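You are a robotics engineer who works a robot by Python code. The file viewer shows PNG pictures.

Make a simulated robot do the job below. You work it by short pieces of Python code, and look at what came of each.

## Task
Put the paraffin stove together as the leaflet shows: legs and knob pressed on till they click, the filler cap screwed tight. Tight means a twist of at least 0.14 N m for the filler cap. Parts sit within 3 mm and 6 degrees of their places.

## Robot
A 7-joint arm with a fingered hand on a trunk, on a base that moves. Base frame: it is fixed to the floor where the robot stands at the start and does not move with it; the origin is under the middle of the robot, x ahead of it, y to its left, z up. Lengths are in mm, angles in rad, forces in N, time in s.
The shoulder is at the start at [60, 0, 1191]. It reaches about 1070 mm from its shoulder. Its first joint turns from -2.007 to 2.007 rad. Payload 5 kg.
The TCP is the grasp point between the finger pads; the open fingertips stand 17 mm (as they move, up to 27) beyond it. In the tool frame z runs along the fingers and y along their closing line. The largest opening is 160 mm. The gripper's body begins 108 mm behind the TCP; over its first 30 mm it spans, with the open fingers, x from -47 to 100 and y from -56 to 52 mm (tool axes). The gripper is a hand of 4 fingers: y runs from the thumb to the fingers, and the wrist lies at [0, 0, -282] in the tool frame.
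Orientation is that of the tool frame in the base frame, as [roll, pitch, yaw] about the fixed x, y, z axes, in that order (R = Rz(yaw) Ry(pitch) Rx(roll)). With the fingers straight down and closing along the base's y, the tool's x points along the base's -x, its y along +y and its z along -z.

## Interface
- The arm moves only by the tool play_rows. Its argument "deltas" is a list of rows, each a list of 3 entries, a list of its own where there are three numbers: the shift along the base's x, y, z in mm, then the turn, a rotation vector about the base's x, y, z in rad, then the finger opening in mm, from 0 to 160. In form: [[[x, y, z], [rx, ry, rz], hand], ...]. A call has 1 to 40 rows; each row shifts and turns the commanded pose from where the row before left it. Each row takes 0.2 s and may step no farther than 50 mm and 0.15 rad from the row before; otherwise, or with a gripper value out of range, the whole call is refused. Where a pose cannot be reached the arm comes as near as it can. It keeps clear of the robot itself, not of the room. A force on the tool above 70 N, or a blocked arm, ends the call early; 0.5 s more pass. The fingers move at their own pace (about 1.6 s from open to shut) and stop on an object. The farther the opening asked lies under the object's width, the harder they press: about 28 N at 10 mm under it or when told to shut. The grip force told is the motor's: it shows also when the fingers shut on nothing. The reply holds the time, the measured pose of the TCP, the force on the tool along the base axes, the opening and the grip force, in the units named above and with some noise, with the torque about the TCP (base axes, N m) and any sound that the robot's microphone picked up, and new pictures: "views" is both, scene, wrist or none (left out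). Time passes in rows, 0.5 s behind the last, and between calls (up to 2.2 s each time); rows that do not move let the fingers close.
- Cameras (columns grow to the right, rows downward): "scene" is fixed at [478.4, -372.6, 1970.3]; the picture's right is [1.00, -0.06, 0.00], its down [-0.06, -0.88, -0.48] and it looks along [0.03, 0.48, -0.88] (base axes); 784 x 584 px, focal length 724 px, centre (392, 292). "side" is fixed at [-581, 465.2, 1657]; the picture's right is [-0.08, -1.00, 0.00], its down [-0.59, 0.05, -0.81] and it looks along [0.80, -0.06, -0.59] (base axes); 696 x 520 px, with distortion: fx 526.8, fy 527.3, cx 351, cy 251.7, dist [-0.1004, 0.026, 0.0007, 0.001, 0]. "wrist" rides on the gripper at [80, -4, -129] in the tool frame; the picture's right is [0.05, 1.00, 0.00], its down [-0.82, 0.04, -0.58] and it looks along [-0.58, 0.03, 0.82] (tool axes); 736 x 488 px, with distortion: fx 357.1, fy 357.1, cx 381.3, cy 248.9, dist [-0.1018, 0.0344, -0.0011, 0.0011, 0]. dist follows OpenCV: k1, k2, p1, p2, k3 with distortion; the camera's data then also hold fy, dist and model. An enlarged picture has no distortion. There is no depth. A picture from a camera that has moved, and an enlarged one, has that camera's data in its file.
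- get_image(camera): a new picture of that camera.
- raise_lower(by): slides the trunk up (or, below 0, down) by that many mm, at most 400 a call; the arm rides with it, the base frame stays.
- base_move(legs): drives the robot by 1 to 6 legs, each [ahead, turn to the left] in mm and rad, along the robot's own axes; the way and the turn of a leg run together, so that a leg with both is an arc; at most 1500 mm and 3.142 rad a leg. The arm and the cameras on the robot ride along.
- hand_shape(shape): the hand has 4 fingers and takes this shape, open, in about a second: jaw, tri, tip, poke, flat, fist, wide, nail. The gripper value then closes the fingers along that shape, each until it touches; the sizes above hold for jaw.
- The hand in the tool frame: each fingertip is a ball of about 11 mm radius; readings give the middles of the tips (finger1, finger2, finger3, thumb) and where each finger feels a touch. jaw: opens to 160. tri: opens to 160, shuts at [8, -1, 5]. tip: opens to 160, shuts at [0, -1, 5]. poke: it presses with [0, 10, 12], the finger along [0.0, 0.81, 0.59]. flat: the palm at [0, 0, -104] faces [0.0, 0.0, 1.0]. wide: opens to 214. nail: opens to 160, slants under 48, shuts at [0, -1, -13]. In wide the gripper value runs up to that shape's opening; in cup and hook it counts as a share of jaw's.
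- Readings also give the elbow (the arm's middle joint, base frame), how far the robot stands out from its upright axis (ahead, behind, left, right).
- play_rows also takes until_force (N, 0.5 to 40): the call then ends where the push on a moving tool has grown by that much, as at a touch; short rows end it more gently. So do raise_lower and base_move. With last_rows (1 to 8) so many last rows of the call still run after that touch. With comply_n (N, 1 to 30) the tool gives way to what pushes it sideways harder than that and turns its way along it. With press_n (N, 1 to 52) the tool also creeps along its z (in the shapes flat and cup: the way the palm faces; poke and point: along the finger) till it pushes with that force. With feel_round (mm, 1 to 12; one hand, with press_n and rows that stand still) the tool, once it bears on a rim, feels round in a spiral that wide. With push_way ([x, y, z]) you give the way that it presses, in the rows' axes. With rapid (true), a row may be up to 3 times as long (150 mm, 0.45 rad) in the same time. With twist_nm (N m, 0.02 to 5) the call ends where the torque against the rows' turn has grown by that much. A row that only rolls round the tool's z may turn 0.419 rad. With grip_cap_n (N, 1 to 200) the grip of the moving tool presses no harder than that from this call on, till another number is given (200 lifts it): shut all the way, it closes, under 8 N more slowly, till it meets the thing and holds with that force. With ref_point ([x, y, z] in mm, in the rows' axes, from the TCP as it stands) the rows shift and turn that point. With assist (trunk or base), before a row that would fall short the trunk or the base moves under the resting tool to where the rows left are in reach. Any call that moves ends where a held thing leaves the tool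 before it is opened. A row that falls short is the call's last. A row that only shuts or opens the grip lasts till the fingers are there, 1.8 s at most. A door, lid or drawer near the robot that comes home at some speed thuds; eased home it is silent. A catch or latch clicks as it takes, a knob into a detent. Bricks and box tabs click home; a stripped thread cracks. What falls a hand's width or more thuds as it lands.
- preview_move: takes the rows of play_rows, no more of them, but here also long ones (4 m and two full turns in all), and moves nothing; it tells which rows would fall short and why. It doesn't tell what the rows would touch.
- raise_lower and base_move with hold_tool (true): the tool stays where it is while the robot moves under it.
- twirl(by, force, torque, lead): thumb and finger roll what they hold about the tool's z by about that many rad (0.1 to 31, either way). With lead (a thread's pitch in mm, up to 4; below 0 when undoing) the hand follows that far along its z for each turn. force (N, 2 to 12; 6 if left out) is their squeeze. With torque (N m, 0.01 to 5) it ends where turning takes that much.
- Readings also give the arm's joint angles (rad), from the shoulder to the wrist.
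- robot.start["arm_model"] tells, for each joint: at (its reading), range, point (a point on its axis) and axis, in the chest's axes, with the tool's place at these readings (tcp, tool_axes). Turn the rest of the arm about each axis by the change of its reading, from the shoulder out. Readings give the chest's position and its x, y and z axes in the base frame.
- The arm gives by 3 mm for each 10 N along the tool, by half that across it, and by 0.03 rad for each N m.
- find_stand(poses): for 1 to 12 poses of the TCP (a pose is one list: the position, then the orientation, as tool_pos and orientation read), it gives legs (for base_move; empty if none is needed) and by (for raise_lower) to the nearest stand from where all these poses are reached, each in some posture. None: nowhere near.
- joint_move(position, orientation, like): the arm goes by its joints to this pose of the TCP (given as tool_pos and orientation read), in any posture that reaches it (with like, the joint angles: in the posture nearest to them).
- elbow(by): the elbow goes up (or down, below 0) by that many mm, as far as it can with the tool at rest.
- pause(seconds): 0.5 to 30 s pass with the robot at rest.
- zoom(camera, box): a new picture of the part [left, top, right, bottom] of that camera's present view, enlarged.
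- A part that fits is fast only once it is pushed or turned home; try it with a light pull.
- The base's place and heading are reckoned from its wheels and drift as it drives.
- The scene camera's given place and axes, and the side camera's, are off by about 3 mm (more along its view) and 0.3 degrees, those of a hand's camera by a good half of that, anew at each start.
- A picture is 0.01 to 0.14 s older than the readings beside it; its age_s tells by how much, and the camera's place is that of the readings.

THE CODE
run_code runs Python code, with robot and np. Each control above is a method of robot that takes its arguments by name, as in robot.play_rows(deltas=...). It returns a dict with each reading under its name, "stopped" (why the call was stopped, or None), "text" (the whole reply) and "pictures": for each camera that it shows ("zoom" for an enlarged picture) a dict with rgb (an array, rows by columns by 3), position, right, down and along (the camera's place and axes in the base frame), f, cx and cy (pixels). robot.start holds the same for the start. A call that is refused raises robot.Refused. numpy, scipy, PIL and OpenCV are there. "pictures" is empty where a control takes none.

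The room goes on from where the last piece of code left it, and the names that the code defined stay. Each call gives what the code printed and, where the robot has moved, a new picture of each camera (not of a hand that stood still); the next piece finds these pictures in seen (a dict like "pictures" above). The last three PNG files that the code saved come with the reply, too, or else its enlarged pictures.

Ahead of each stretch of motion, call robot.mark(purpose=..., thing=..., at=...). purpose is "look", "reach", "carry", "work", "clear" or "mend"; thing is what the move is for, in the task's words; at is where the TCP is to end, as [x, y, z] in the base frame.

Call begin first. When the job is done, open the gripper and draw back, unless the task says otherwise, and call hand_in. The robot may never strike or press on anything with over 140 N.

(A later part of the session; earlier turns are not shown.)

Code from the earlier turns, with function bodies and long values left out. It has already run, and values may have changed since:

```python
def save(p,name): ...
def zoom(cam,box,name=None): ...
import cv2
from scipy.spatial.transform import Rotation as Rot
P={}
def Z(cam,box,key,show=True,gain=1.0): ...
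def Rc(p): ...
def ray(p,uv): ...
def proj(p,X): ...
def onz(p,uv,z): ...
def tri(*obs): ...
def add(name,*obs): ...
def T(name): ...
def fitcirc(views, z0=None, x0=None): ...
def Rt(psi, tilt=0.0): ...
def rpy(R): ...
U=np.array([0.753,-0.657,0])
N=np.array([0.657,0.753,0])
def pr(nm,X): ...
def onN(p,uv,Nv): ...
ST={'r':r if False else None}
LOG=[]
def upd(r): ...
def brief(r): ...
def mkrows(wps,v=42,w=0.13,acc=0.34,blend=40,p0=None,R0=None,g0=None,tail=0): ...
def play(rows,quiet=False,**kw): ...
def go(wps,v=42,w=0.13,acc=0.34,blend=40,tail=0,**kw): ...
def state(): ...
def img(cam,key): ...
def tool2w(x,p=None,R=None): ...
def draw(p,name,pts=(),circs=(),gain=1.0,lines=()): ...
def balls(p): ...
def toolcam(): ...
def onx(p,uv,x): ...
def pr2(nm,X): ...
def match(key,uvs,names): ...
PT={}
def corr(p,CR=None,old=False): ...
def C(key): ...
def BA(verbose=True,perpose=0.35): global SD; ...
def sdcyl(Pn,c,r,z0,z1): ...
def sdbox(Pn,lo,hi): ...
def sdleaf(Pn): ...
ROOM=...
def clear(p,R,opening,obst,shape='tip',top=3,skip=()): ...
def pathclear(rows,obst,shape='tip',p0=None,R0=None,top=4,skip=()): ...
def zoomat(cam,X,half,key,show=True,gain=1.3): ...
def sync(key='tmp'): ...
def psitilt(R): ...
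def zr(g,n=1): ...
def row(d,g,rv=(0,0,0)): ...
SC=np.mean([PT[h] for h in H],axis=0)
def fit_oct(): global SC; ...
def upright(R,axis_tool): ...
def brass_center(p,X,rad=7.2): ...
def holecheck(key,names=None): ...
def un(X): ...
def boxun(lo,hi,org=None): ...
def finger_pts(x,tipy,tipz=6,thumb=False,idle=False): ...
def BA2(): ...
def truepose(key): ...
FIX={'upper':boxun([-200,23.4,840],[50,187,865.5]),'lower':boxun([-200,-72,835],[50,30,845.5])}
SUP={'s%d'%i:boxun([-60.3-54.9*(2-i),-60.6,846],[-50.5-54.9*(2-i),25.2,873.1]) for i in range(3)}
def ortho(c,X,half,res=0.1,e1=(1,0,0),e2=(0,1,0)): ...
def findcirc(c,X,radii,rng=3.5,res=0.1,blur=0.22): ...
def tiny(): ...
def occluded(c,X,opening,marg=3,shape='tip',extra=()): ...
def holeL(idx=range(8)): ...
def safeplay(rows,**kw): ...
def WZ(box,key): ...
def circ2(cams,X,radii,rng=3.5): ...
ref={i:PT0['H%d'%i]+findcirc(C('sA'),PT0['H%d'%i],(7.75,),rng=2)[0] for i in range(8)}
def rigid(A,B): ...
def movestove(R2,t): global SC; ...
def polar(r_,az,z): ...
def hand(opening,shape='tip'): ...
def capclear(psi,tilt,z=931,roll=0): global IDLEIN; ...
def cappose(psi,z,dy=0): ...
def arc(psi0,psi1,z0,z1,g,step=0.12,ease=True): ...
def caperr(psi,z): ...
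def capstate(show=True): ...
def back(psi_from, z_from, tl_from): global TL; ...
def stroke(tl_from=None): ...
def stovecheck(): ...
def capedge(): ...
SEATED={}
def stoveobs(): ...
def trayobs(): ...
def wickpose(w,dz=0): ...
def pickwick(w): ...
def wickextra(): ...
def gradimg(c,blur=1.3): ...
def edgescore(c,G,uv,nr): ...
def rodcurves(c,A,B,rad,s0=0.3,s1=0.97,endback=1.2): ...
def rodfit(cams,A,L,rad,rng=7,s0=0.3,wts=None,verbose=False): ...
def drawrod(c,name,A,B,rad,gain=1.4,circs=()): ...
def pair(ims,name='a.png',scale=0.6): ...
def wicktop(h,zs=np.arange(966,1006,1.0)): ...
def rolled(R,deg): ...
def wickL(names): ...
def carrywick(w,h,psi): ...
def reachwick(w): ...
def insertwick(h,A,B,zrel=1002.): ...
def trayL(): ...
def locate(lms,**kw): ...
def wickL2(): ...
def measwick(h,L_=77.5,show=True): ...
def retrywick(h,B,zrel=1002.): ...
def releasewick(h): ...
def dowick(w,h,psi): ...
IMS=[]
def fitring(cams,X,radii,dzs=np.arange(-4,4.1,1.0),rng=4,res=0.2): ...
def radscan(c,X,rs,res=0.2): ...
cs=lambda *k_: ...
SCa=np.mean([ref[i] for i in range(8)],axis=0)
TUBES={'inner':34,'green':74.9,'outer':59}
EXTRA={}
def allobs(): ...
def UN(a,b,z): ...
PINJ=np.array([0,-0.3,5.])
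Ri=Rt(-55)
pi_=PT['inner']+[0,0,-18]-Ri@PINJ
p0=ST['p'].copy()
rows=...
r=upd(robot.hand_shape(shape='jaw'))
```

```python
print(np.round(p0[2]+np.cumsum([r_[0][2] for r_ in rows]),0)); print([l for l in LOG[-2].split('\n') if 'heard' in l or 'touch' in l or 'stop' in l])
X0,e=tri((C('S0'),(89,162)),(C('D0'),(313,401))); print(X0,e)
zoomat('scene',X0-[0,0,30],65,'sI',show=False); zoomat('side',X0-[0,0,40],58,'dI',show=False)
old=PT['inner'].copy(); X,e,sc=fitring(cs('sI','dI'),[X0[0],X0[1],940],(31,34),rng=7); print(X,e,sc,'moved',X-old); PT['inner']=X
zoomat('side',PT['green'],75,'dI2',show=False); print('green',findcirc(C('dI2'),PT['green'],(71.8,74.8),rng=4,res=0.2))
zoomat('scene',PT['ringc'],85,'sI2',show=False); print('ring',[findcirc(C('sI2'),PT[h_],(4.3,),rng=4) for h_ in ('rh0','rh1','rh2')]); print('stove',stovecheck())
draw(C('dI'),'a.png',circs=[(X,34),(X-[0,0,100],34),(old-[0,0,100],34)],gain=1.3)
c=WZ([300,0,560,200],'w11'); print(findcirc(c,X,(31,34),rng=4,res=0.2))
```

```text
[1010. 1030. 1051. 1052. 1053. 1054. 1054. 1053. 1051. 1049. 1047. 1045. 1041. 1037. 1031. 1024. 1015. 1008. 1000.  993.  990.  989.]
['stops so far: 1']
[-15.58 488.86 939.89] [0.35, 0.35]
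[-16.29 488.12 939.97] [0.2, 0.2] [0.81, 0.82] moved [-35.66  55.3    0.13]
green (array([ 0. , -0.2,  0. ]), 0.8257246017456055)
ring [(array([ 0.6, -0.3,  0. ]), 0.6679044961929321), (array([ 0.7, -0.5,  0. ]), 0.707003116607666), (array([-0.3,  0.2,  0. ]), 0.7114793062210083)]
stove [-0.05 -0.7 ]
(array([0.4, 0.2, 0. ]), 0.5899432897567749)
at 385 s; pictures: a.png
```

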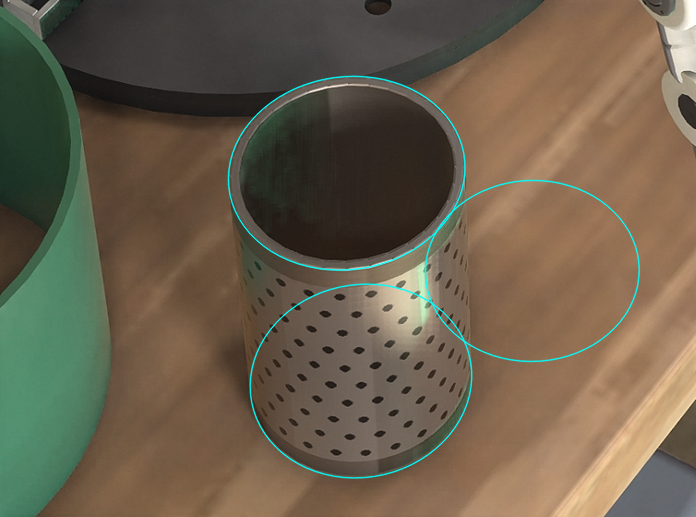

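```python
Ri=Rt(-78); pi_=PT['inner']+[0,0,-18]-Ri@PINJ
rows=mkrows([(pi_+[0,0,52],Ri,92)],v=20,w=0.09,acc=0.4)
ob=allobs(); print(len(rows),pathclear(rows+[row([0,0,-26],92)]*2,ob,shape='jaw',top=5))
robot.mark(purpose='reach',thing='inner burner tube',at=[float(x) for x in pi_])
r=safeplay(rows,quiet=True)
def rimfind(X,radii,box=[230,60,530,300],rng=5):
    c=WZ(box,'w11'); d,s=findcirc(c,X,radii,rng=rng,res=0.2); return d,s,c
locate({'rh2':(PT['rh2'],(4.3,))},shape='jaw'); d,s,c=rimfind(PT['inner'],(31,34)); print(ST['p']-pi_,d,s,r['grip_width'])
```

```text
7 [(11.3, 8, 'f2', 'inner'), (11.7, 8, 'th', 'inner'), (18.8, 8, 'f1', 'inner'), (18.8, 8, 'f3', 'inner'), (30.2, 8, 'f1', 'green')]
locate [0. 0. 0. 0. 0. 0.] []
[-0.63  0.56 52.48] [-0.2 -0.2  0. ] 0.8598430752754211 98.8
at 387 s; pictures: scene, wrist, side, t.png
```

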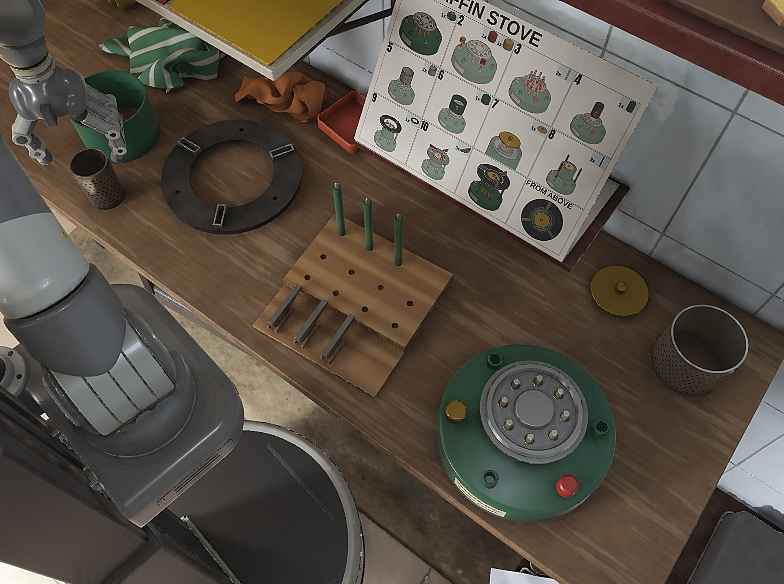

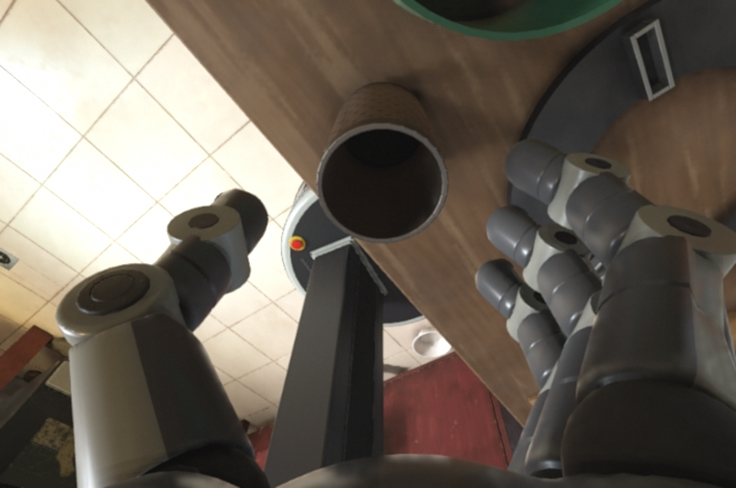

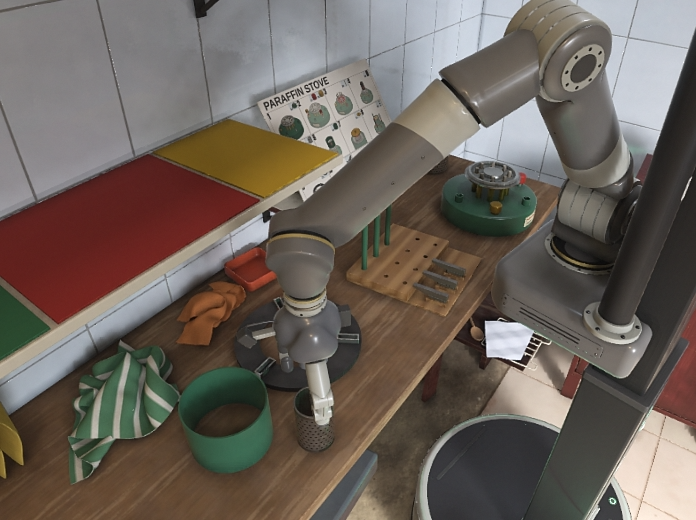

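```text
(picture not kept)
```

```python
rows=mkrows([(pi_+d+[0,0,30],Ri,88),(pi_+d,Ri,80)],v=16,acc=0.5,blend=8)
r=play(rows+zr(80,1)+zr(50,2),grip_cap_n=16)
sync(); ST['dpose']=np.zeros(6); d,s,c=rimfind(PT['inner'],(31,34),[220,90,560,340]); print(ST['p']-pi_,d,s)
zoomat('side',PT['inner']-[0,0,40],58,'dI',show=False); draw(C('dI'),'a.png',circs=[(PT['inner'],34),(PT['inner']-[0,0,100],34)],gain=1.3)
```

```text
t 390.2 pos [-15.9, 485.8, 928.0] psi -78.1 z [ 0.  0. -1.] F [0.8, 0.1, 0.5] M [0.02, -0.03, 0.0] w 55.7 ff 16.0 stop None
    mean force: [-0.09, -0.12, 0.18]
    fingertips: [[30.0, 35.1, 5.9], [-0.4, 44.1, 7.6], [-30.2, 31.5, 5.0], [0.4, -41.2, 2.9]]
    touch: [[25.3, 28.1, 6.0], [-0.2, 37.1, 7.1], [-23.4, 26.3, 4.6], [1.4, -31.4, 4.2]]
    joint angles: [-1.482, 0.661, -0.339, 1.791, 0.079, 0.86, 1.251]
    joints allow a turn about the tool's z of: [2.094, -5.061]
    stops so far: 1
[-0.57 -1.31  0.7 ] [3.2 0.4 0. ] 0.8254187107086182
at 390 s; pictures: scene, wrist, side, a.png
```

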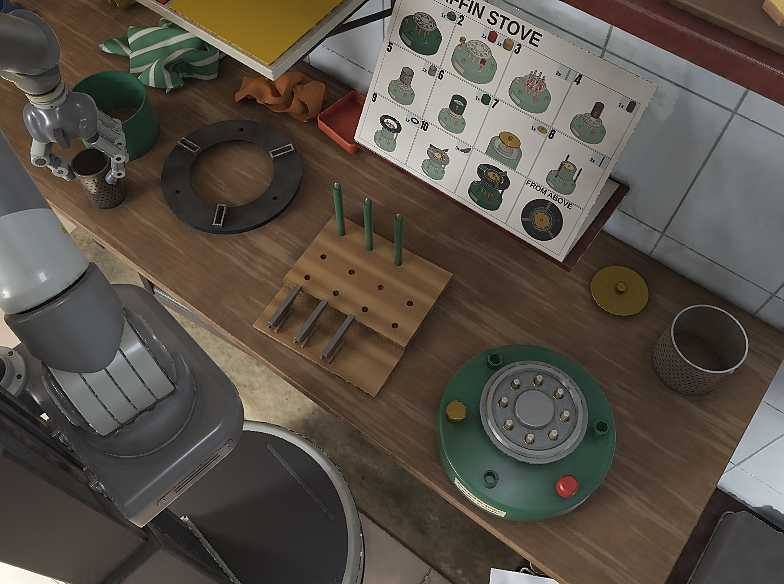

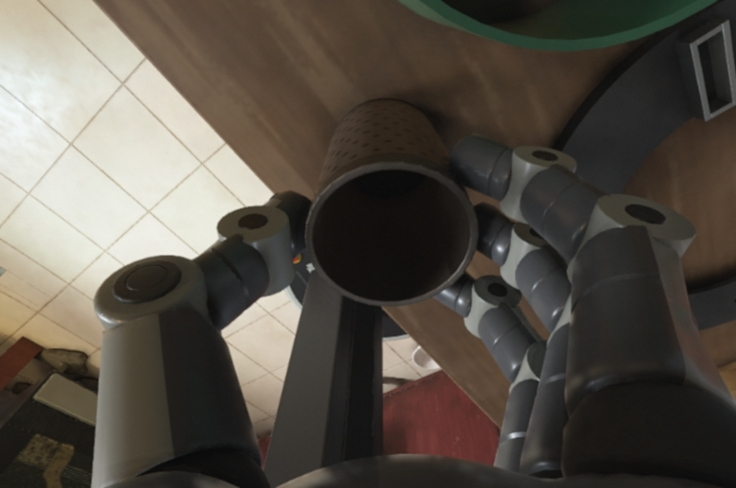

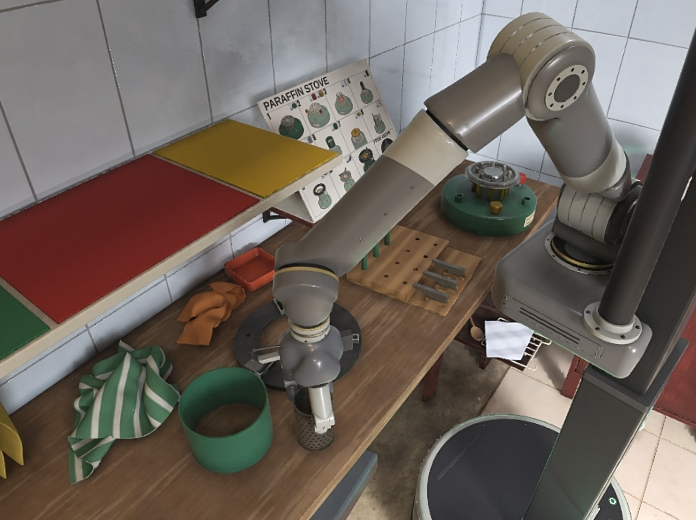

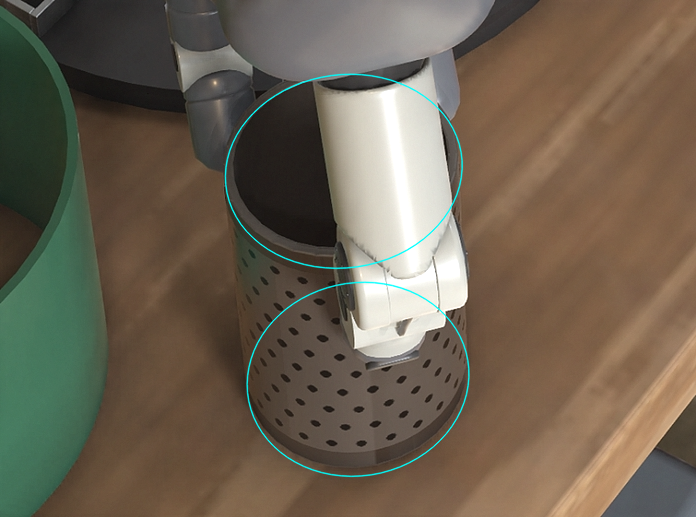

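```python
HELD=None
_hand2=hand
def hand(opening,shape='tip'):
    h=_hand2(opening,shape)
    if HELD is not None and USEHELD: h['held']=HELD
    return h
USEHELD=False
def heldcyl(top,axis,rad,L):
    e1=np.cross(axis,[0,1,0]);e1/=np.linalg.norm(e1);e2=np.cross(axis,e1)
    return np.array([list(top-axis*l+(rad-2)*(np.cos(a)*e1+np.sin(a)*e2))+[2] for l in np.linspace(2,L-2,4) for a in np.linspace(0,2*np.pi,24,endpoint=False)])
def carrycheck(rows,ob,shape,top=5,skip1=2):
    global USEHELD
    USEHELD=True
    try:
        p=ST['p']+np.sum([r_[0] for r_ in rows[:skip1]],axis=0); R=ST['R']
        for r_ in rows[:skip1]: R=Rot.from_rotvec(r_[1]).as_matrix()@R
        return pathclear([[a,b,ST['w']] for a,b,_ in rows[skip1:]],ob,shape=shape,p0=p,R0=R,top=top)
    finally: USEHELD=False
TT=ST['R'].T@(PT['inner']+d-ST['p']); TA=ST['R'].T@np.array([0,0,1.]); HELD=heldcyl(TT,TA,34,100); del TUBES['inner']; print(TT)
Rh=Rt(-165); hv=np.array([SC[0],SC[1],1090])-Rh@TT; p0=ST['p'].copy()
rows=mkrows([(p0+[0,-4,70],ST['R']),(UN(-20,400,1060),Rt(-105)),(UN(330,425,1105),Rt(-145)),(hv+[-15,8,22],Rh),(hv,Rh)],v=45,blend=90,acc=0.25)
print(len(rows),carrycheck(rows,allobs(),'jaw'))
robot.mark(purpose='carry',thing='inner burner tube',at=[float(SC[0]),float(SC[1]),1052.])
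r=safeplay(rows)
```

```text
[  0.93   3.76 -12.29]
26 [(12.6, 23, 'held', 'wickH0'), (12.6, 23, 'held', 'wickH1'), (12.7, 23, 'held', 'wickH2'), (12.7, 23, 'held', 'wickH3'), (12.7, 23, 'held', 'wickH6')]
t 395.9 pos [704.5, -30.4, 1077.3] psi -164.6 z [-0.  0. -1.] F [-0.4, 0.6, -0.9] M [-0.01, 0.01, -0.02] w 55.2 ff 14.9 stop None
    fingertips: [[30.0, 35.1, 5.9], [-0.4, 44.1, 7.6], [-30.2, 31.1, 4.6], [0.4, -41.2, 2.9]]
    touch: [[25.2, 27.6, 4.8], [0.6, 37.3, 7.6], [-23.1, 25.4, 5.3], [1.5, -31.6, 4.1]]
    joint angles: [-0.065, 0.592, -1.021, 1.752, 0.183, 1.325, 0.496]
    joints allow a turn about the tool's z of: [3.84, -4.014]
    stops so far: 1
at 396 s; pictures: scene, wrist, side
```

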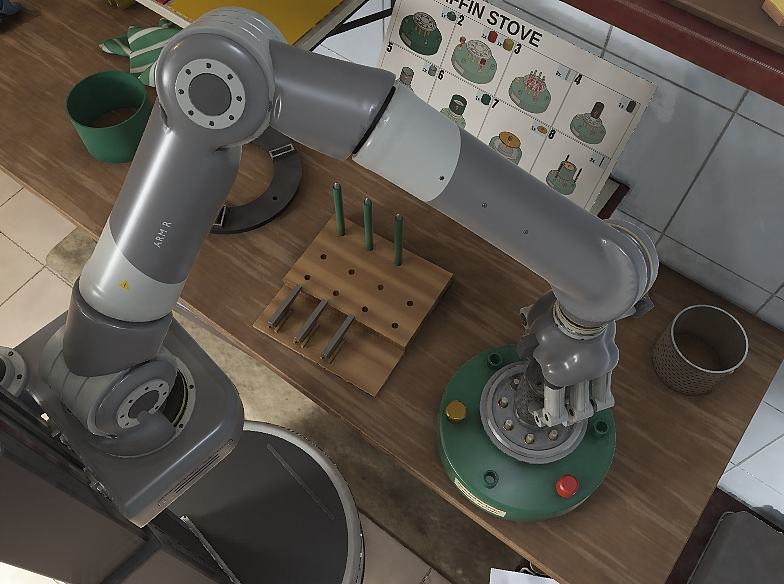

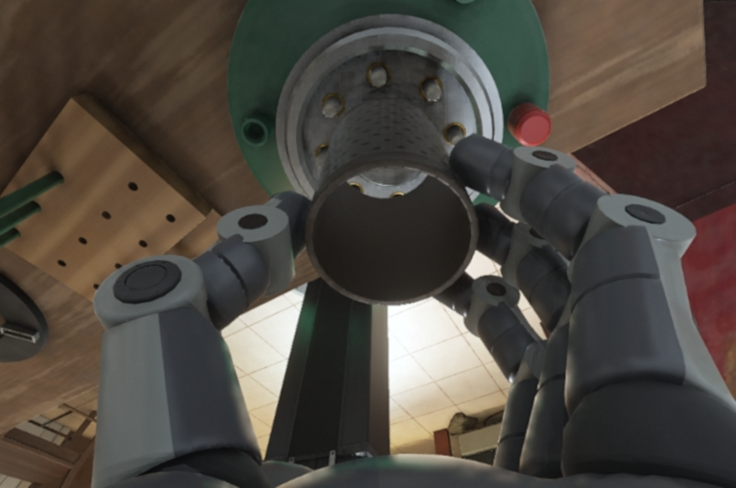

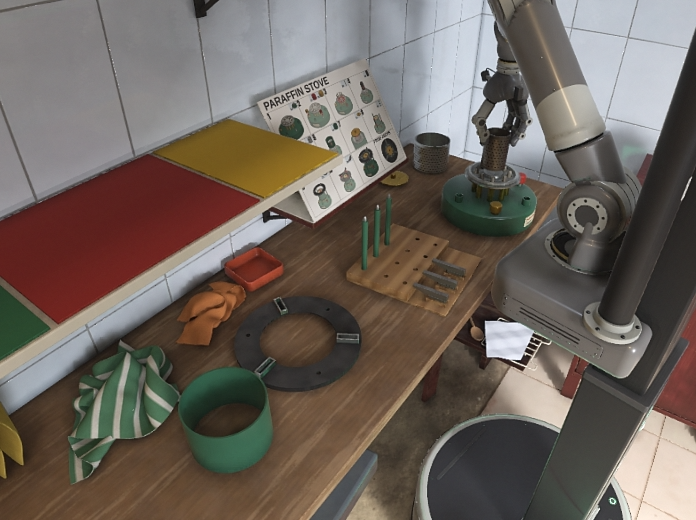

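```python
from scipy.optimize import minimize
def tubecurves(c,A,B,ro,ri):
    out=rodcurves(c,A,B,ro,0.25,0.97,endback=0.3); ax=(B-A)/np.linalg.norm(B-A); e1=np.cross(ax,[0,1,0]);e1/=np.linalg.norm(e1);e2=np.cross(ax,e1)
    a=np.linspace(0,2*np.pi,48,endpoint=False)[:,None]
    for r_ in (ro,ri):
        uv=proj(c,A+r_*(np.cos(a)*e1+np.sin(a)*e2)); t=np.roll(uv,-1,0)-np.roll(uv,1,0); t/=np.linalg.norm(t,axis=1)[:,None]; out.append((uv,np.stack([-t[:,1],t[:,0]],1)))
    return out
def tubefit(cams,A,B,ro,ri,L=100.,rng=5):
    x=np.zeros(5)
    def ends(x):
        A_=A+x[:3]; B_=B+[x[3],x[4],x[2]]; return A_,A_+(B_-A_)/np.linalg.norm(B_-A_)*L
    Gs=[gradimg(c,1.6) for c in cams]
    def sc(x,det=False,sel=None):
        A_,B_=ends(x); t=np.array([[edgescore(c,G,*cv_) for cv_ in tubecurves(c,A_,B_,ro,ri)] for c,G in zip(cams,Gs)])
        return t.round(2) if det else (t.sum() if sel is None else t[:,sel].sum())
    g=np.arange(-rng,rng+.1,1.0)
    x=max((np.array([a,b,c_,0,0.]) for a in g for b in g for c_ in (-3,-1.5,0,1.5,3)),key=lambda x:sc(x,sel=[3,4]))
    g=np.arange(-7,7.1,0.7); x=max((np.array([x[0],x[1],x[2],a,b]) for a in g for b in g),key=lambda x:sc(x,sel=[0,1,2]))
    s=minimize(lambda x:-sc(x),x,method='Nelder-Mead',options=dict(initial_simplex=np.vstack([x,x+0.6*np.eye(5)]),xatol=0.03,fatol=1e-3,maxfev=400))
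    return ends(s.x)+(sc(s.x,True),)
def drawtube(c,A,B,ro,ri,gain=1.4):
    im=np.clip(np.asarray(c['rgb'])*gain,0,255).astype(np.uint8).copy()
    for uv,_ in tubecurves(c,A,B,ro,ri)[:4]: cv2.polylines(im,[np.round((uv-0.5)*16).astype(np.int32)],False,(0,255,255),1,cv2.LINE_AA,4)
    return im
def meastube(ro,ri,box,half=60,show=True,scale=0.75,lm=None,shape='jaw'):
    ex=[list(tool2w(h_[:3]))+[6] for h_ in HELD]+[list(tool2w(TT-TA*l))+[ro] for l in (30,50,70)]
    L=lm or wickL2(); L['knob']=(PT['knobtop'],(10.5,13.5)) ; L.pop('knob')
    k_=locate(L,shape=shape,extra=ex,verbose=False); A=tool2w(TT); B=tool2w(TT-100*TA)
    cw=WZ(box,'w11'); zoomat('side',(A+B)/2,half,'d7',show=False); zoomat('scene',(A+B)/2,half*1.5,'s12',show=False); cams=[cw,C('d7'),C('s12')]
    A2,B2,s=tubefit(cams,A,B,ro,ri); print(k_,'A',(A2-SC).round(1),'B',(B2-SC).round(1),'dA',(A2-A).round(1),s.tolist())
    if show: pair([drawtube(c,A2,B2,ro,ri)[:486,100:-100] for c in cams[:2]],scale=scale)
    return A2,B2
A,B=meastube(34,31,[190,50,590,320],48,scale=1)
```

```text
7 A [  3.1   1.8 125.6] B [ 1.5  3.2 25.6] dA [0.9 0.3 0.6] [[0.39, 0.58, 0.4, 0.66, 0.78], [0.66, 0.86, 0.76, 0.53, 0.71], [0.66, 0.2, 0.4, 0.26, 0.14]]
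at 396 s; pictures: t.png, a.png
```

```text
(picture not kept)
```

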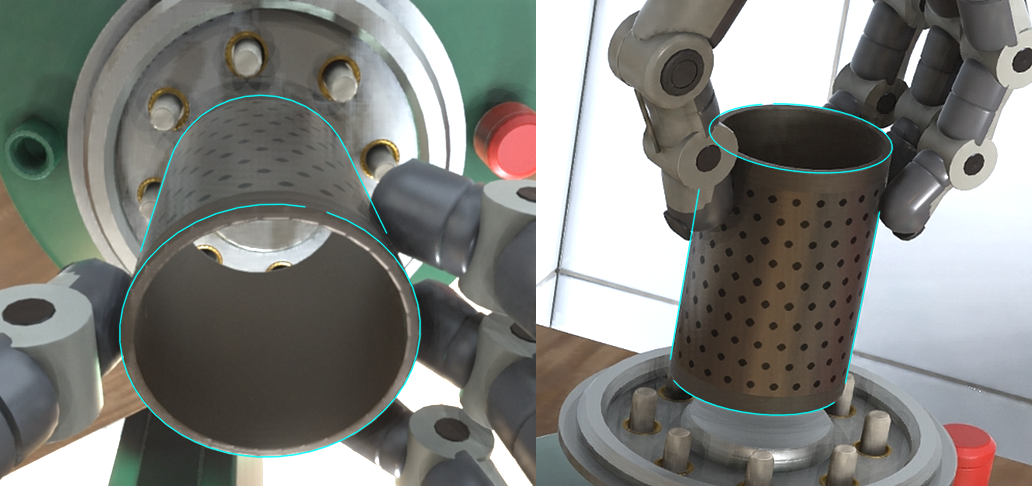

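```python
def settube(A,B,ro,ri,box,half,zh=12,shape='jaw',force=4):
    global TT,TA
    TT=ST['R'].T@(A-ST['p']); Bt=ST['R'].T@(B-ST['p']); TA=(TT-Bt)/100; Rn=upright(ST['R'],TA)
    play(mkrows([(SC+[0,0,zh]-Rn@Bt,Rn,ST['g'])],v=6,w=0.03,acc=0.8),quiet=True)
    A,B=meastube(ro,ri,box,half,show=False,shape=shape); e=(B-SC)*[1,1,0]; assert np.linalg.norm(e)<4
    TT=ST['R'].T@(A-ST['p']); TA=(TT-ST['R'].T@(B-ST['p']))/100
    nrow=int(np.ceil((B[2]-SC[2]+4)/3)); r=play([row(-e-[0,0,0.5],ST['g'])]+[row([0,0,-3],ST['g']) for _ in range(nrow)],until_force=force)
    return meastube(ro,ri,box,half,scale=0.8,shape=shape)
A,B=settube(A,B,34,31,[190,50,590,320],48)
```

```text
8 A [ -0.2  -0.2 111.7] B [ 0.5  0.1 11.7] dA [-0.1 -0.4  0.2] [[0.45, 0.65, 0.47, 0.63, 0.78], [0.54, 0.8, 0.62, 0.54, 0.7], [0.46, 0.26, 0.34, 0.22, 0.16]]
t 399.1 pos [701.5, -32.7, 1051.4] psi -164.6 z [ 0.01 -0.02 -1.  ] F [0.9, -0.1, 0.4] M [0.04, 0.02, 0.01] w 55.3 ff 14.5 stop stopped in row 7: the force on the tool changed by as much as was asked; the commanded pose now lies on the row's line, as far along as the tool got
    fingertips: [[29.7, 33.6, 6.4], [-0.4, 44.1, 7.6], [-29.9, 32.1, 5.6], [0.4, -41.2, 2.9]]
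    touch: [[24.7, 27.7, 4.5], [0.8, 36.3, 6.3], [-22.1, 25.9, 4.6], [1.2, -31.5, 4.6]]
    joint angles: [-0.072, 0.609, -1.011, 1.806, 0.239, 1.227, 0.51]
    joints allow a turn about the tool's z of: [3.84, -4.014]
    stops so far: 1
    stopped in row 7: the force on the tool changed by as much as was asked; the commanded pose now lies on the row's line, as far along as the tool got
8 A [ -0.2  -0.8 100. ] B [ 0.2 -0.8 -0. ] dA [0.  0.2 0.1] [[0.55, 0.67, 0.47, 0.63, 0.83], [0.5, 0.77, 0.34, 0.53, 0.73], [0.47, 0.26, 0.45, 0.19, 0.17]]
at 399 s; pictures: scene, wrist, side, t.png, a.png
```

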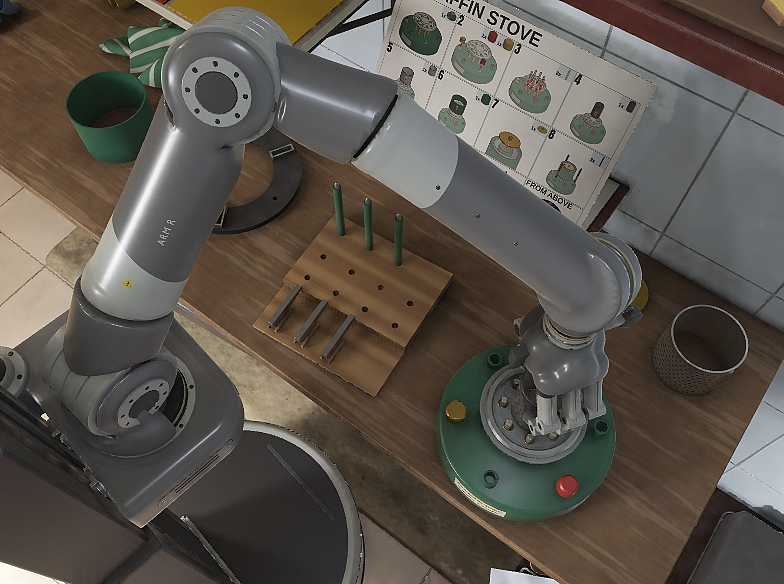

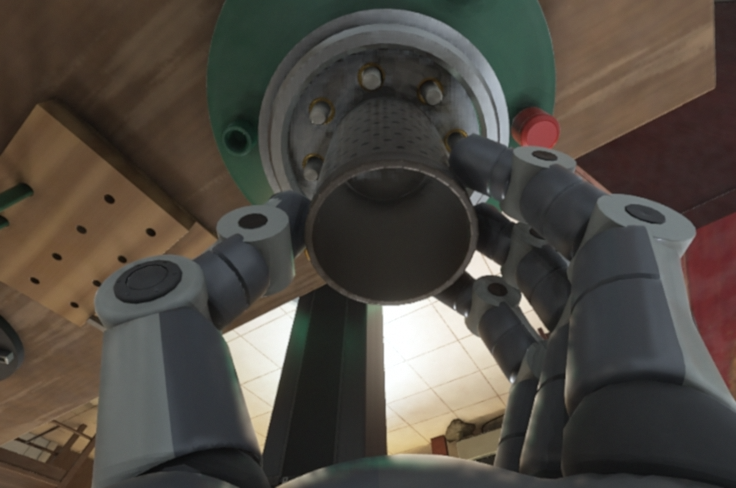

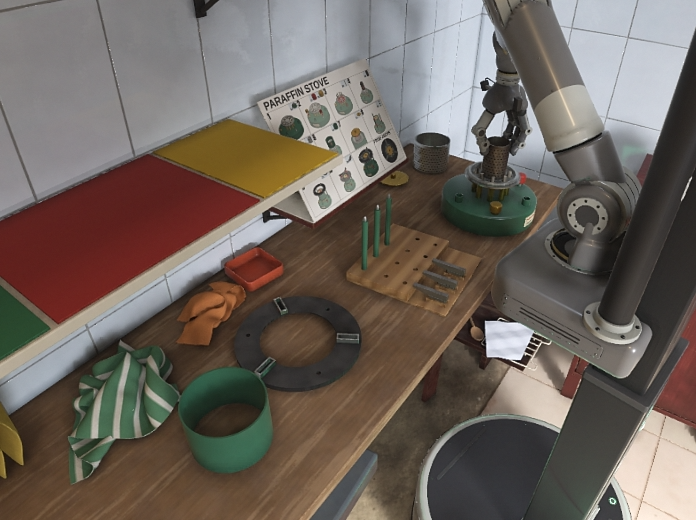

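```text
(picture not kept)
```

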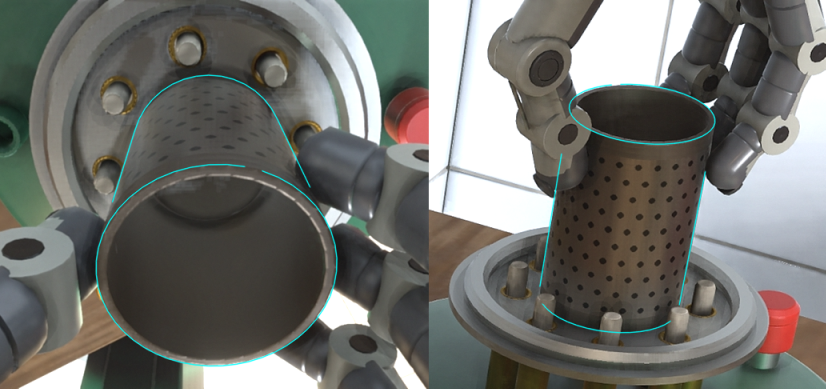

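```python
print(ST['r']['elbow'],round(np.array(ST['r']['elbow'])@N))
robot.mark(purpose='clear',thing='inner burner tube',at=[float(SC[0]),float(SC[1]),1105.])
r=play(zr(92,1),quiet=True); HELD=None; EXTRA['innerS']=(SC,34,964,1065)
Ro=Rt(-173,-19); po=PT['outer']+[0,0,-17]-Ro@PINJ; p0=ST['p'].copy()
rows=mkrows([(p0+[0,0,62],ST['R'],105),(po+[-110,-40,165],Rt(-171,-14),145),(po+[0,0,55],Ro,145)],v=40,blend=45,acc=0.3)
print(len(rows),pathclear(rows+[row([0,0,-27.5],142)]*2,allobs(),shape='jaw',top=6))
robot.mark(purpose='reach',thing='outer burner tube',at=[float(x) for x in po])
t=robot.preview_move(deltas=rows+[row([0,0,-27.5],142)]*2)['text']; print(t[:200])
if t.startswith('every'):
    r=play(rows); print(r['elbow']); sync(); ST['dpose']=np.zeros(6)
    d,s,c=rimfind(PT['outer'],(56,59),[170,50,610,400]); print(ST['p']-po,d,s)
    zoomat('side',SC+[0,0,50],48,'d7',show=False); zoomat('scene',SC+[0,0,50],72,'s12',show=False); A,B,s=tubefit(cs('d7','s12'),SC+[0,0,100],SC,34,31,rng=2); print('inner',A-SC,B-SC); tiny()
```

```text
[363.6, 108.5, 1499.3] 321
14 [(7.7, 15, 'f2', 'outer'), (8.3, 15, 'th', 'outer'), (11.0, 0, 'f2', 'innerS'), (12.8, 15, 'f1', 'outer'), (13.3, 0, 'th', 'innerS'), (14.3, 15, 'f3', 'outer')]
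every row is in reach
fingertips at the last pose, as now bent (base frame): [[1037.0, 22.0, 930.0], [1009.0, 17.0, 921.0], [980.0, 15.0, 912.0], [994.0, 132.0, 924.0]]
t 403.7 pos [1000.2, 73.0, 982.2] psi -172.9 z [ 0.32  0.05 -0.94] F [-0.6, -0.2, 0.3] M [0.0, 0.0, -0.02] w 144.4 ff 0.1 stop None
    fingertips: [[29.5, 83.2, 6.5], [-0.4, 83.3, 6.9], [-30.4, 83.0, 5.9], [0.1, -84.6, 3.6]]
    joint angles: [0.272, 1.201, -0.836, 0.822, 0.562, 1.223, 0.906]
    joints allow a turn about the tool's z of: [2.269, -4.363]
    stops so far: 1
[519.6, 96.3, 1306.8]
[-0.48  0.4  56.15] [-0.8 -0.4  0. ] 0.942146897315979
inner [ 0.21 -1.06 99.48] [ 0.21 -1.4  -0.52]
at 404 s; pictures: scene, wrist, side, t.png
```

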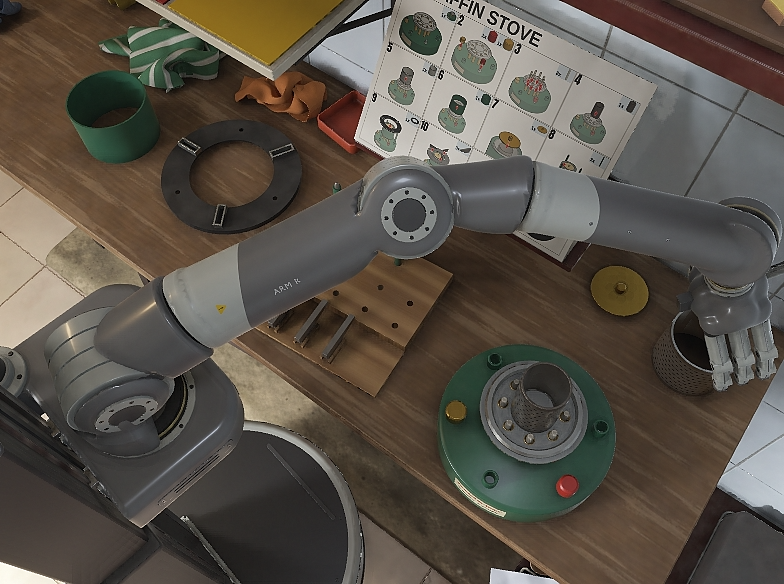

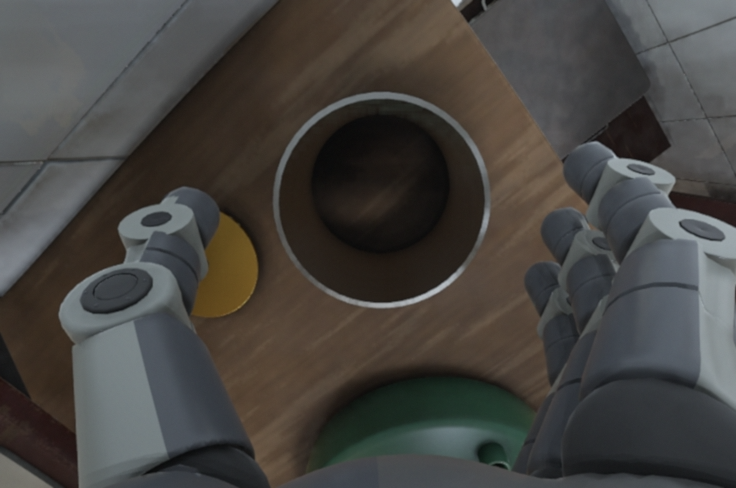

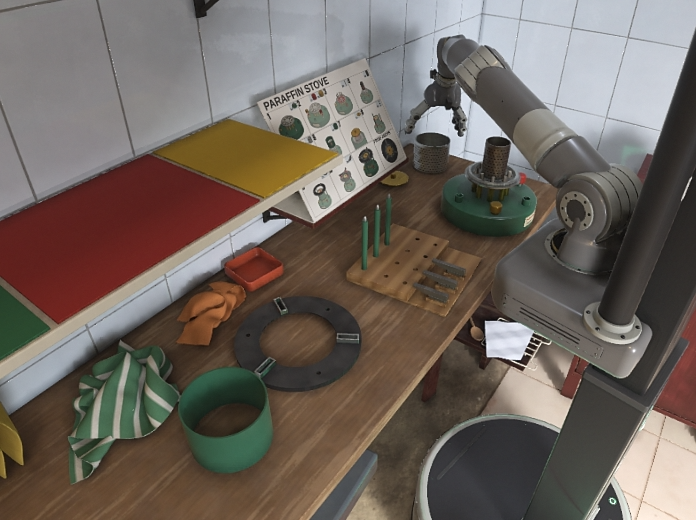

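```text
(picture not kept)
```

```python
movestove(np.eye(2),np.array([0,-0.35])); nk=PT['neck']
rows=mkrows([(po+d+[0,0,28],Ro,140),(po+d,Ro,132)],v=16,acc=0.5,blend=8)
r=play(rows+zr(132,1)+zr(100,2),grip_cap_n=20)
sync(); ST['dpose']=np.zeros(6); d,s,c=rimfind(PT['outer'],(56,59),[130,20,640,440]); print(ST['p']-po,d,s)
TT=ST['R'].T@(PT['outer']+d-ST['p']); TA=ST['R'].T@np.array([0,0,1.]); print(TT); tiny()
```

```text
t 406.5 pos [999.9, 73.6, 925.5] psi -173.4 z [ 0.33  0.04 -0.94] F [-0.2, 0.4, -0.3] M [-0.02, -0.03, -0.03] w 106.2 ff 19.4 stop None
    mean force: [0.08, 0.07, -0.15]
    fingertips: [[30.5, 60.7, 6.0], [0.3, 66.9, 6.9], [-30.7, 60.6, 5.6], [0.7, -67.4, 4.5]]
    touch: [[26.4, 52.7, 4.8], [0.2, 59.4, 5.3], [-25.5, 54.4, 8.0], [0.1, -57.8, 3.1]]
    joint angles: [0.251, 1.276, -0.852, 0.857, 0.663, 1.124, 0.913]
    joints allow a turn about the tool's z of: [2.269, -4.363]
    stops so far: 1
[-1.03  1.25 -1.9 ] [-1.  0.  0.] 0.7743595242500305
[  6.15   0.97 -12.85]
at 406 s; pictures: scene, wrist, side, t.png
```

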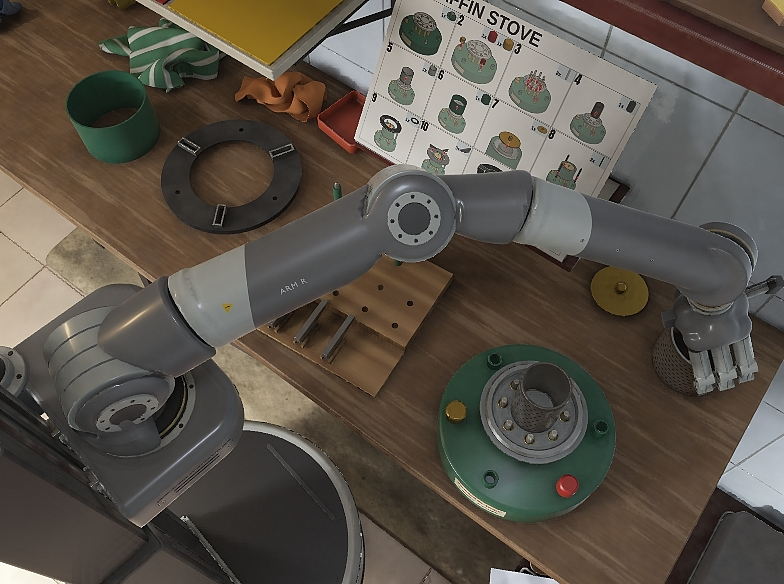

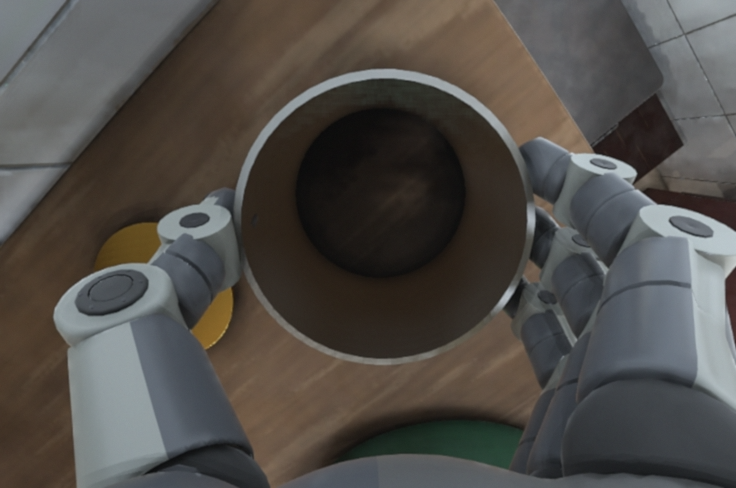

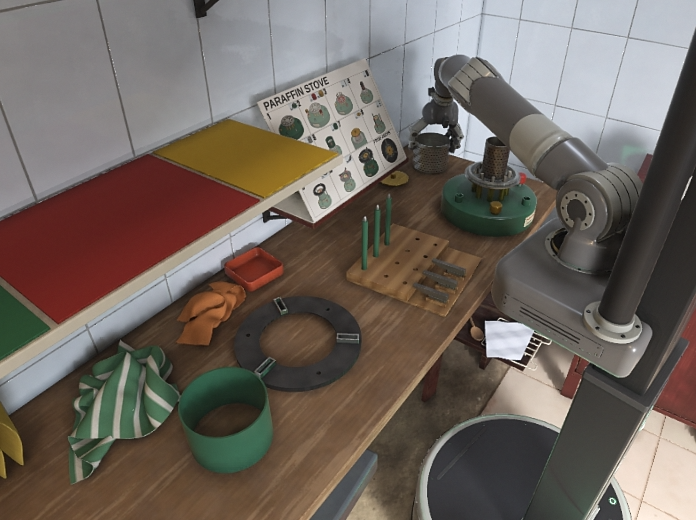

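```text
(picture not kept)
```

```python
ROOM['high']=lambda X:np.maximum((1522-X[:,2])*0.76+(550-X@N)*0.65,np.maximum(420-X@N,1400-X[:,2]))
HELD=heldcyl(TT,TA,59,100); del TUBES['outer']
Rh=Rt(-170,-19); hv=np.array([SC[0],SC[1],1093])-Rh@TT; p0=ST['p'].copy()
rows=mkrows([(p0+[-8,-3,70],ST['R']),(np.array([865,-5,1172.]),Rh),(hv+[0,0,100],Rh),(hv,Rh)],v=42,blend=30,acc=0.25)
print(len(rows),carrycheck(rows,allobs(),'jaw',top=3),[x for x in carrycheck(rows,allobs(),'jaw',top=30) if x[3]=='high' or x[3]=='innerS'])
robot.mark(purpose='carry',thing='outer burner tube',at=[float(hv[0]),float(hv[1]),1052.])
r=safeplay(rows)
if r: A,B=meastube(59,56,[110,10,660,440],62,scale=0.9)
```

```text
18 [(14.0, 15, 'held', 'wickH4'), (14.1, 15, 'held', 'wickH5'), (14.4, 15, 'held', 'wickH3')] [(18.1, 11, 'held', 'innerS'), (22.3, 14, 'f2', 'innerS'), (25.6, 14, 'f3', 'innerS'), (30.4, 13, 'th', 'innerS'), (39.8, 6, 'wrist', 'high'), (102.9, 6, 'cam', 'high')]
t 410.4 pos [700.5, -35.4, 1079.9] psi -169.9 z [ 0.31  0.06 -0.95] F [0.0, 0.6, -2.4] M [0.01, 0.0, 0.05] w 104.6 ff 13.2 stop None
    fingertips: [[29.8, 60.2, 5.9], [0.4, 66.3, 6.1], [-29.3, 60.2, 5.4], [-0.1, -68.2, 3.6]]
    touch: [[26.3, 53.4, 4.7], [0.0, 57.5, 6.6], [-26.7, 52.9, 8.1], [0.0, -59.7, 2.6]]
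    joint angles: [-0.194, 0.353, -1.079, 2.059, 0.449, 0.803, 0.607]
    joints allow a turn about the tool's z of: [3.84, -4.014]
    stops so far: 1
code73:11: RuntimeWarning: invalid value encountered in sqrt
  ca=rad/D; sa=np.sqrt(1-ca*ca); out=[]
1 A [ -0.1  -0.4 127.4] B [-8.8 -7.1 28. ] dA [ 0.   0.  -1.5] [[nan, nan, 0.16, 0.38, 0.56], [0.25, 0.08, 0.48, 0.22, 0.32], [0.07, 0.2, 0.4, 0.21, 0.15]]
code88:24: RuntimeWarning: invalid value encountered in cast
  for uv,_ in tubecurves(c,A,B,ro,ri)[:4]: cv2.polylines(im,[np.round((uv-0.5)*16).astype(np.int32)],False,(0,255,255),1,cv2.LINE_AA,4)
at 410 s; pictures: scene, wrist, side, t.png, a.png
```

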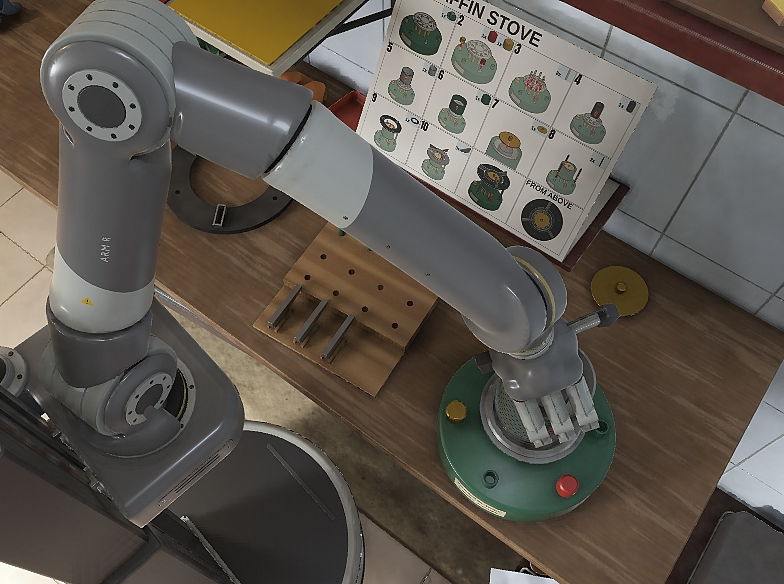

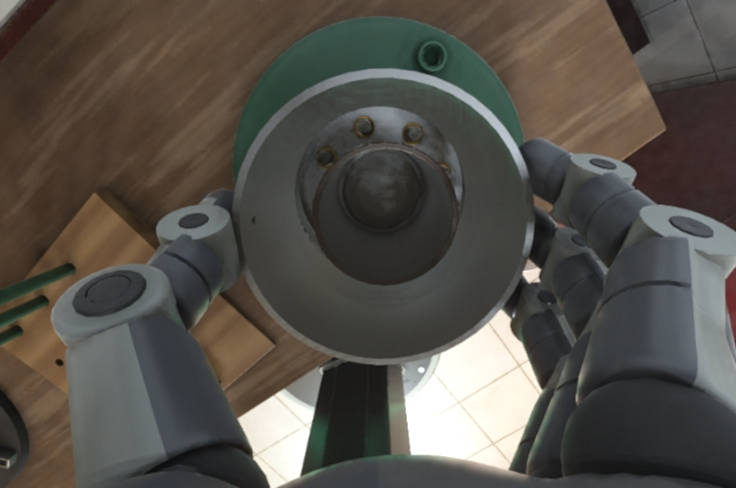

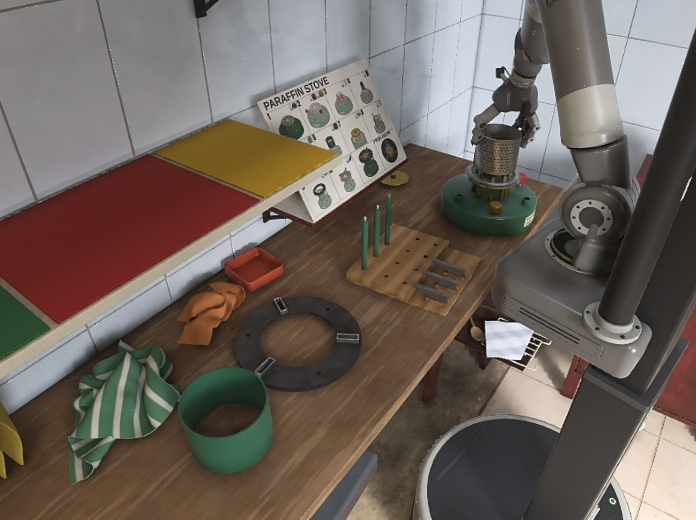

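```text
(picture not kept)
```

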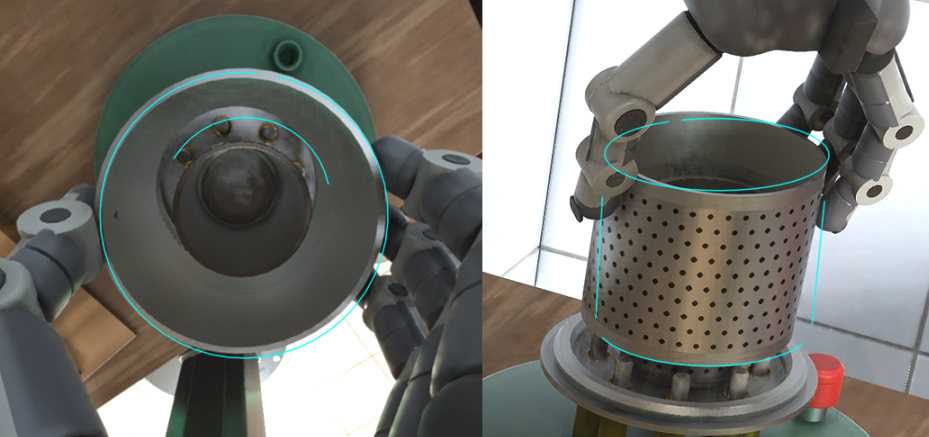

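```python
def circcurve(c,X,ax,r_,a0=0,a1=2*np.pi,v=None,nn=48):
    e1=np.cross(ax,[0,1,0]) if v is None else v; e1=e1/np.linalg.norm(e1);e2=np.cross(ax,e1); a=np.linspace(a0,a1,nn)[:,None]
    uv=proj(c,X+r_*(np.cos(a)*e1+np.sin(a)*e2)); t=np.gradient(uv,axis=0); t/=np.linalg.norm(t,axis=1)[:,None]; return uv,np.stack([-t[:,1],t[:,0]],1)
def tubecurves(c,A,B,ro,ri):
    ax=(B-A)/np.linalg.norm(B-A); v=np.array(c['position'])-B; v=v-ax*(v@ax)
    if np.linalg.norm(v)>ro+12: out=rodcurves(c,A,B,ro,0.25,0.97,endback=0.3)
    else: out=[circcurve(c,B,ax,ri,a0,a0+2.09,v,20) for a0 in (-1.05,1.05,3.14)]
    return out+[circcurve(c,A,ax,ro),circcurve(c,A,ax,ri)]
def meastube(ro,ri,box,half=60,show=True,scale=0.75,lm=None,shape='jaw'):
    L=lm or LM(); A=tool2w(TT)
    # keep landmarks that are seen through the tube or past it
    sync('loc'); c=corr(P['loc']); o=c['position']; A=tool2w(TT); B=tool2w(TT-100*TA); keep={}
    for nm,(X,rad) in L.items():
        def rr(Q): t=(Q[2]-o[2])/(X[2]-o[2]); return np.hypot(*(o+(X-o)*t-Q)[:2])
        m=max(rad) if max(rad)<20 else 0
        ra=rr(A); rb=rr(B) if X[2]<B[2] else rr(np.array([B[0],B[1],X[2]]))
        if (ra<ri-m*0.5 and rb<ri-m*0.8) or (ra>ro+m*0.5 and rb>ro+m): keep[nm]=(X,rad)
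    k_=locate(keep,shape=shape,verbose=False); A=tool2w(TT); B=tool2w(TT-100*TA)
    cw=WZ(box,'w11'); zoomat('side',(A+B)/2,half,'d7',show=False); zoomat('scene',(A+B)/2,half*1.5,'s12',show=False); cams=[cw,C('d7'),C('s12')]
    A2,B2,s=tubefit(cams,A,B,ro,ri); print(k_,'A',(A2-SC).round(1),'B',(B2-SC).round(1),'dA',(A2-A).round(1),s.tolist())
    if show: pair([drawtube(c,A2,B2,ro,ri)[:486,60:-60] for c in cams[:2]],scale=scale)
    return A2,B2
def LM():
    L={k_:v for k_,v in wickL2().items() if k_[0]!='H'}; return L
A,B=meastube(59,56,[110,10,660,440],62,scale=0.8)
```

```text
4 A [ -0.3   0.  128.6] B [-1.8  0.2 28.6] dA [ 0.1  0.4 -0.5] [[0.67, 0.47, 0.57, 0.85, 0.81], [0.61, 0.78, 0.68, 0.55, 0.55], [0.2, 0.25, 0.61, 0.29, 0.32]]
at 410 s; pictures: t.png, a.png
```

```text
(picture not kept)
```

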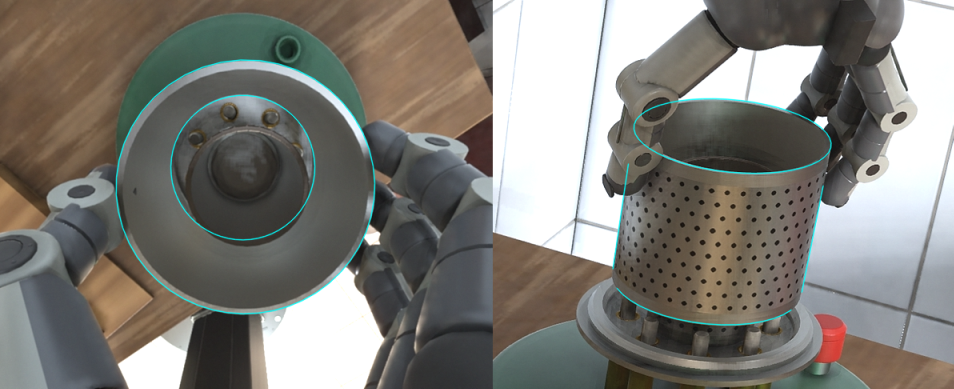

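```python
A,B=settube(A,B,59,56,[110,10,660,440],62,zh=11)
```

```text
4 A [  0.5   0.3 110.5] B [ 1.8  0.2 10.5] dA [-0.6  0.2 -0.6] [[0.74, 0.23, 0.39, 0.84, 0.8], [0.6, 0.75, 0.51, 0.58, 0.55], [0.3, 0.06, 0.59, 0.34, 0.28]]
t 413.5 pos [700.6, -34.9, 1049.8] psi -169.8 z [ 0.33  0.06 -0.94] F [0.8, -0.3, -0.2] M [0.01, -0.04, 0.01] w 104.6 ff 13.1 stop stopped in row 6: the force on the tool changed by as much as was asked; the commanded pose now lies on the row's line, as far along as the tool got
    fingertips: [[29.8, 60.2, 5.9], [0.4, 66.3, 6.1], [-29.3, 60.2, 5.4], [-0.1, -68.2, 3.6]]
    touch: [[26.7, 52.6, 4.8], [-0.8, 58.2, 5.9], [-26.0, 53.3, 8.0], [0.0, -58.4, 3.7]]
    joint angles: [-0.134, 0.379, -1.007, 2.105, 0.564, 0.709, 0.548]
    joints allow a turn about the tool's z of: [3.84, -4.887]
    stops so far: 1
    stopped in row 6: the force on the tool changed by as much as was asked; the commanded pose now lies on the row's line, as far along as the tool got
4 A [-1.6  0.5 99.8] B [-0.4  0.  -0.2] dA [ 0.1  0.2 -0. ] [[0.73, 0.27, 0.38, 0.83, 0.79], [0.5, 0.76, 0.45, 0.58, 0.55], [0.23, 0.18, 0.48, 0.33, 0.28]]
at 413 s; pictures: scene, wrist, side, t.png, a.png
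```

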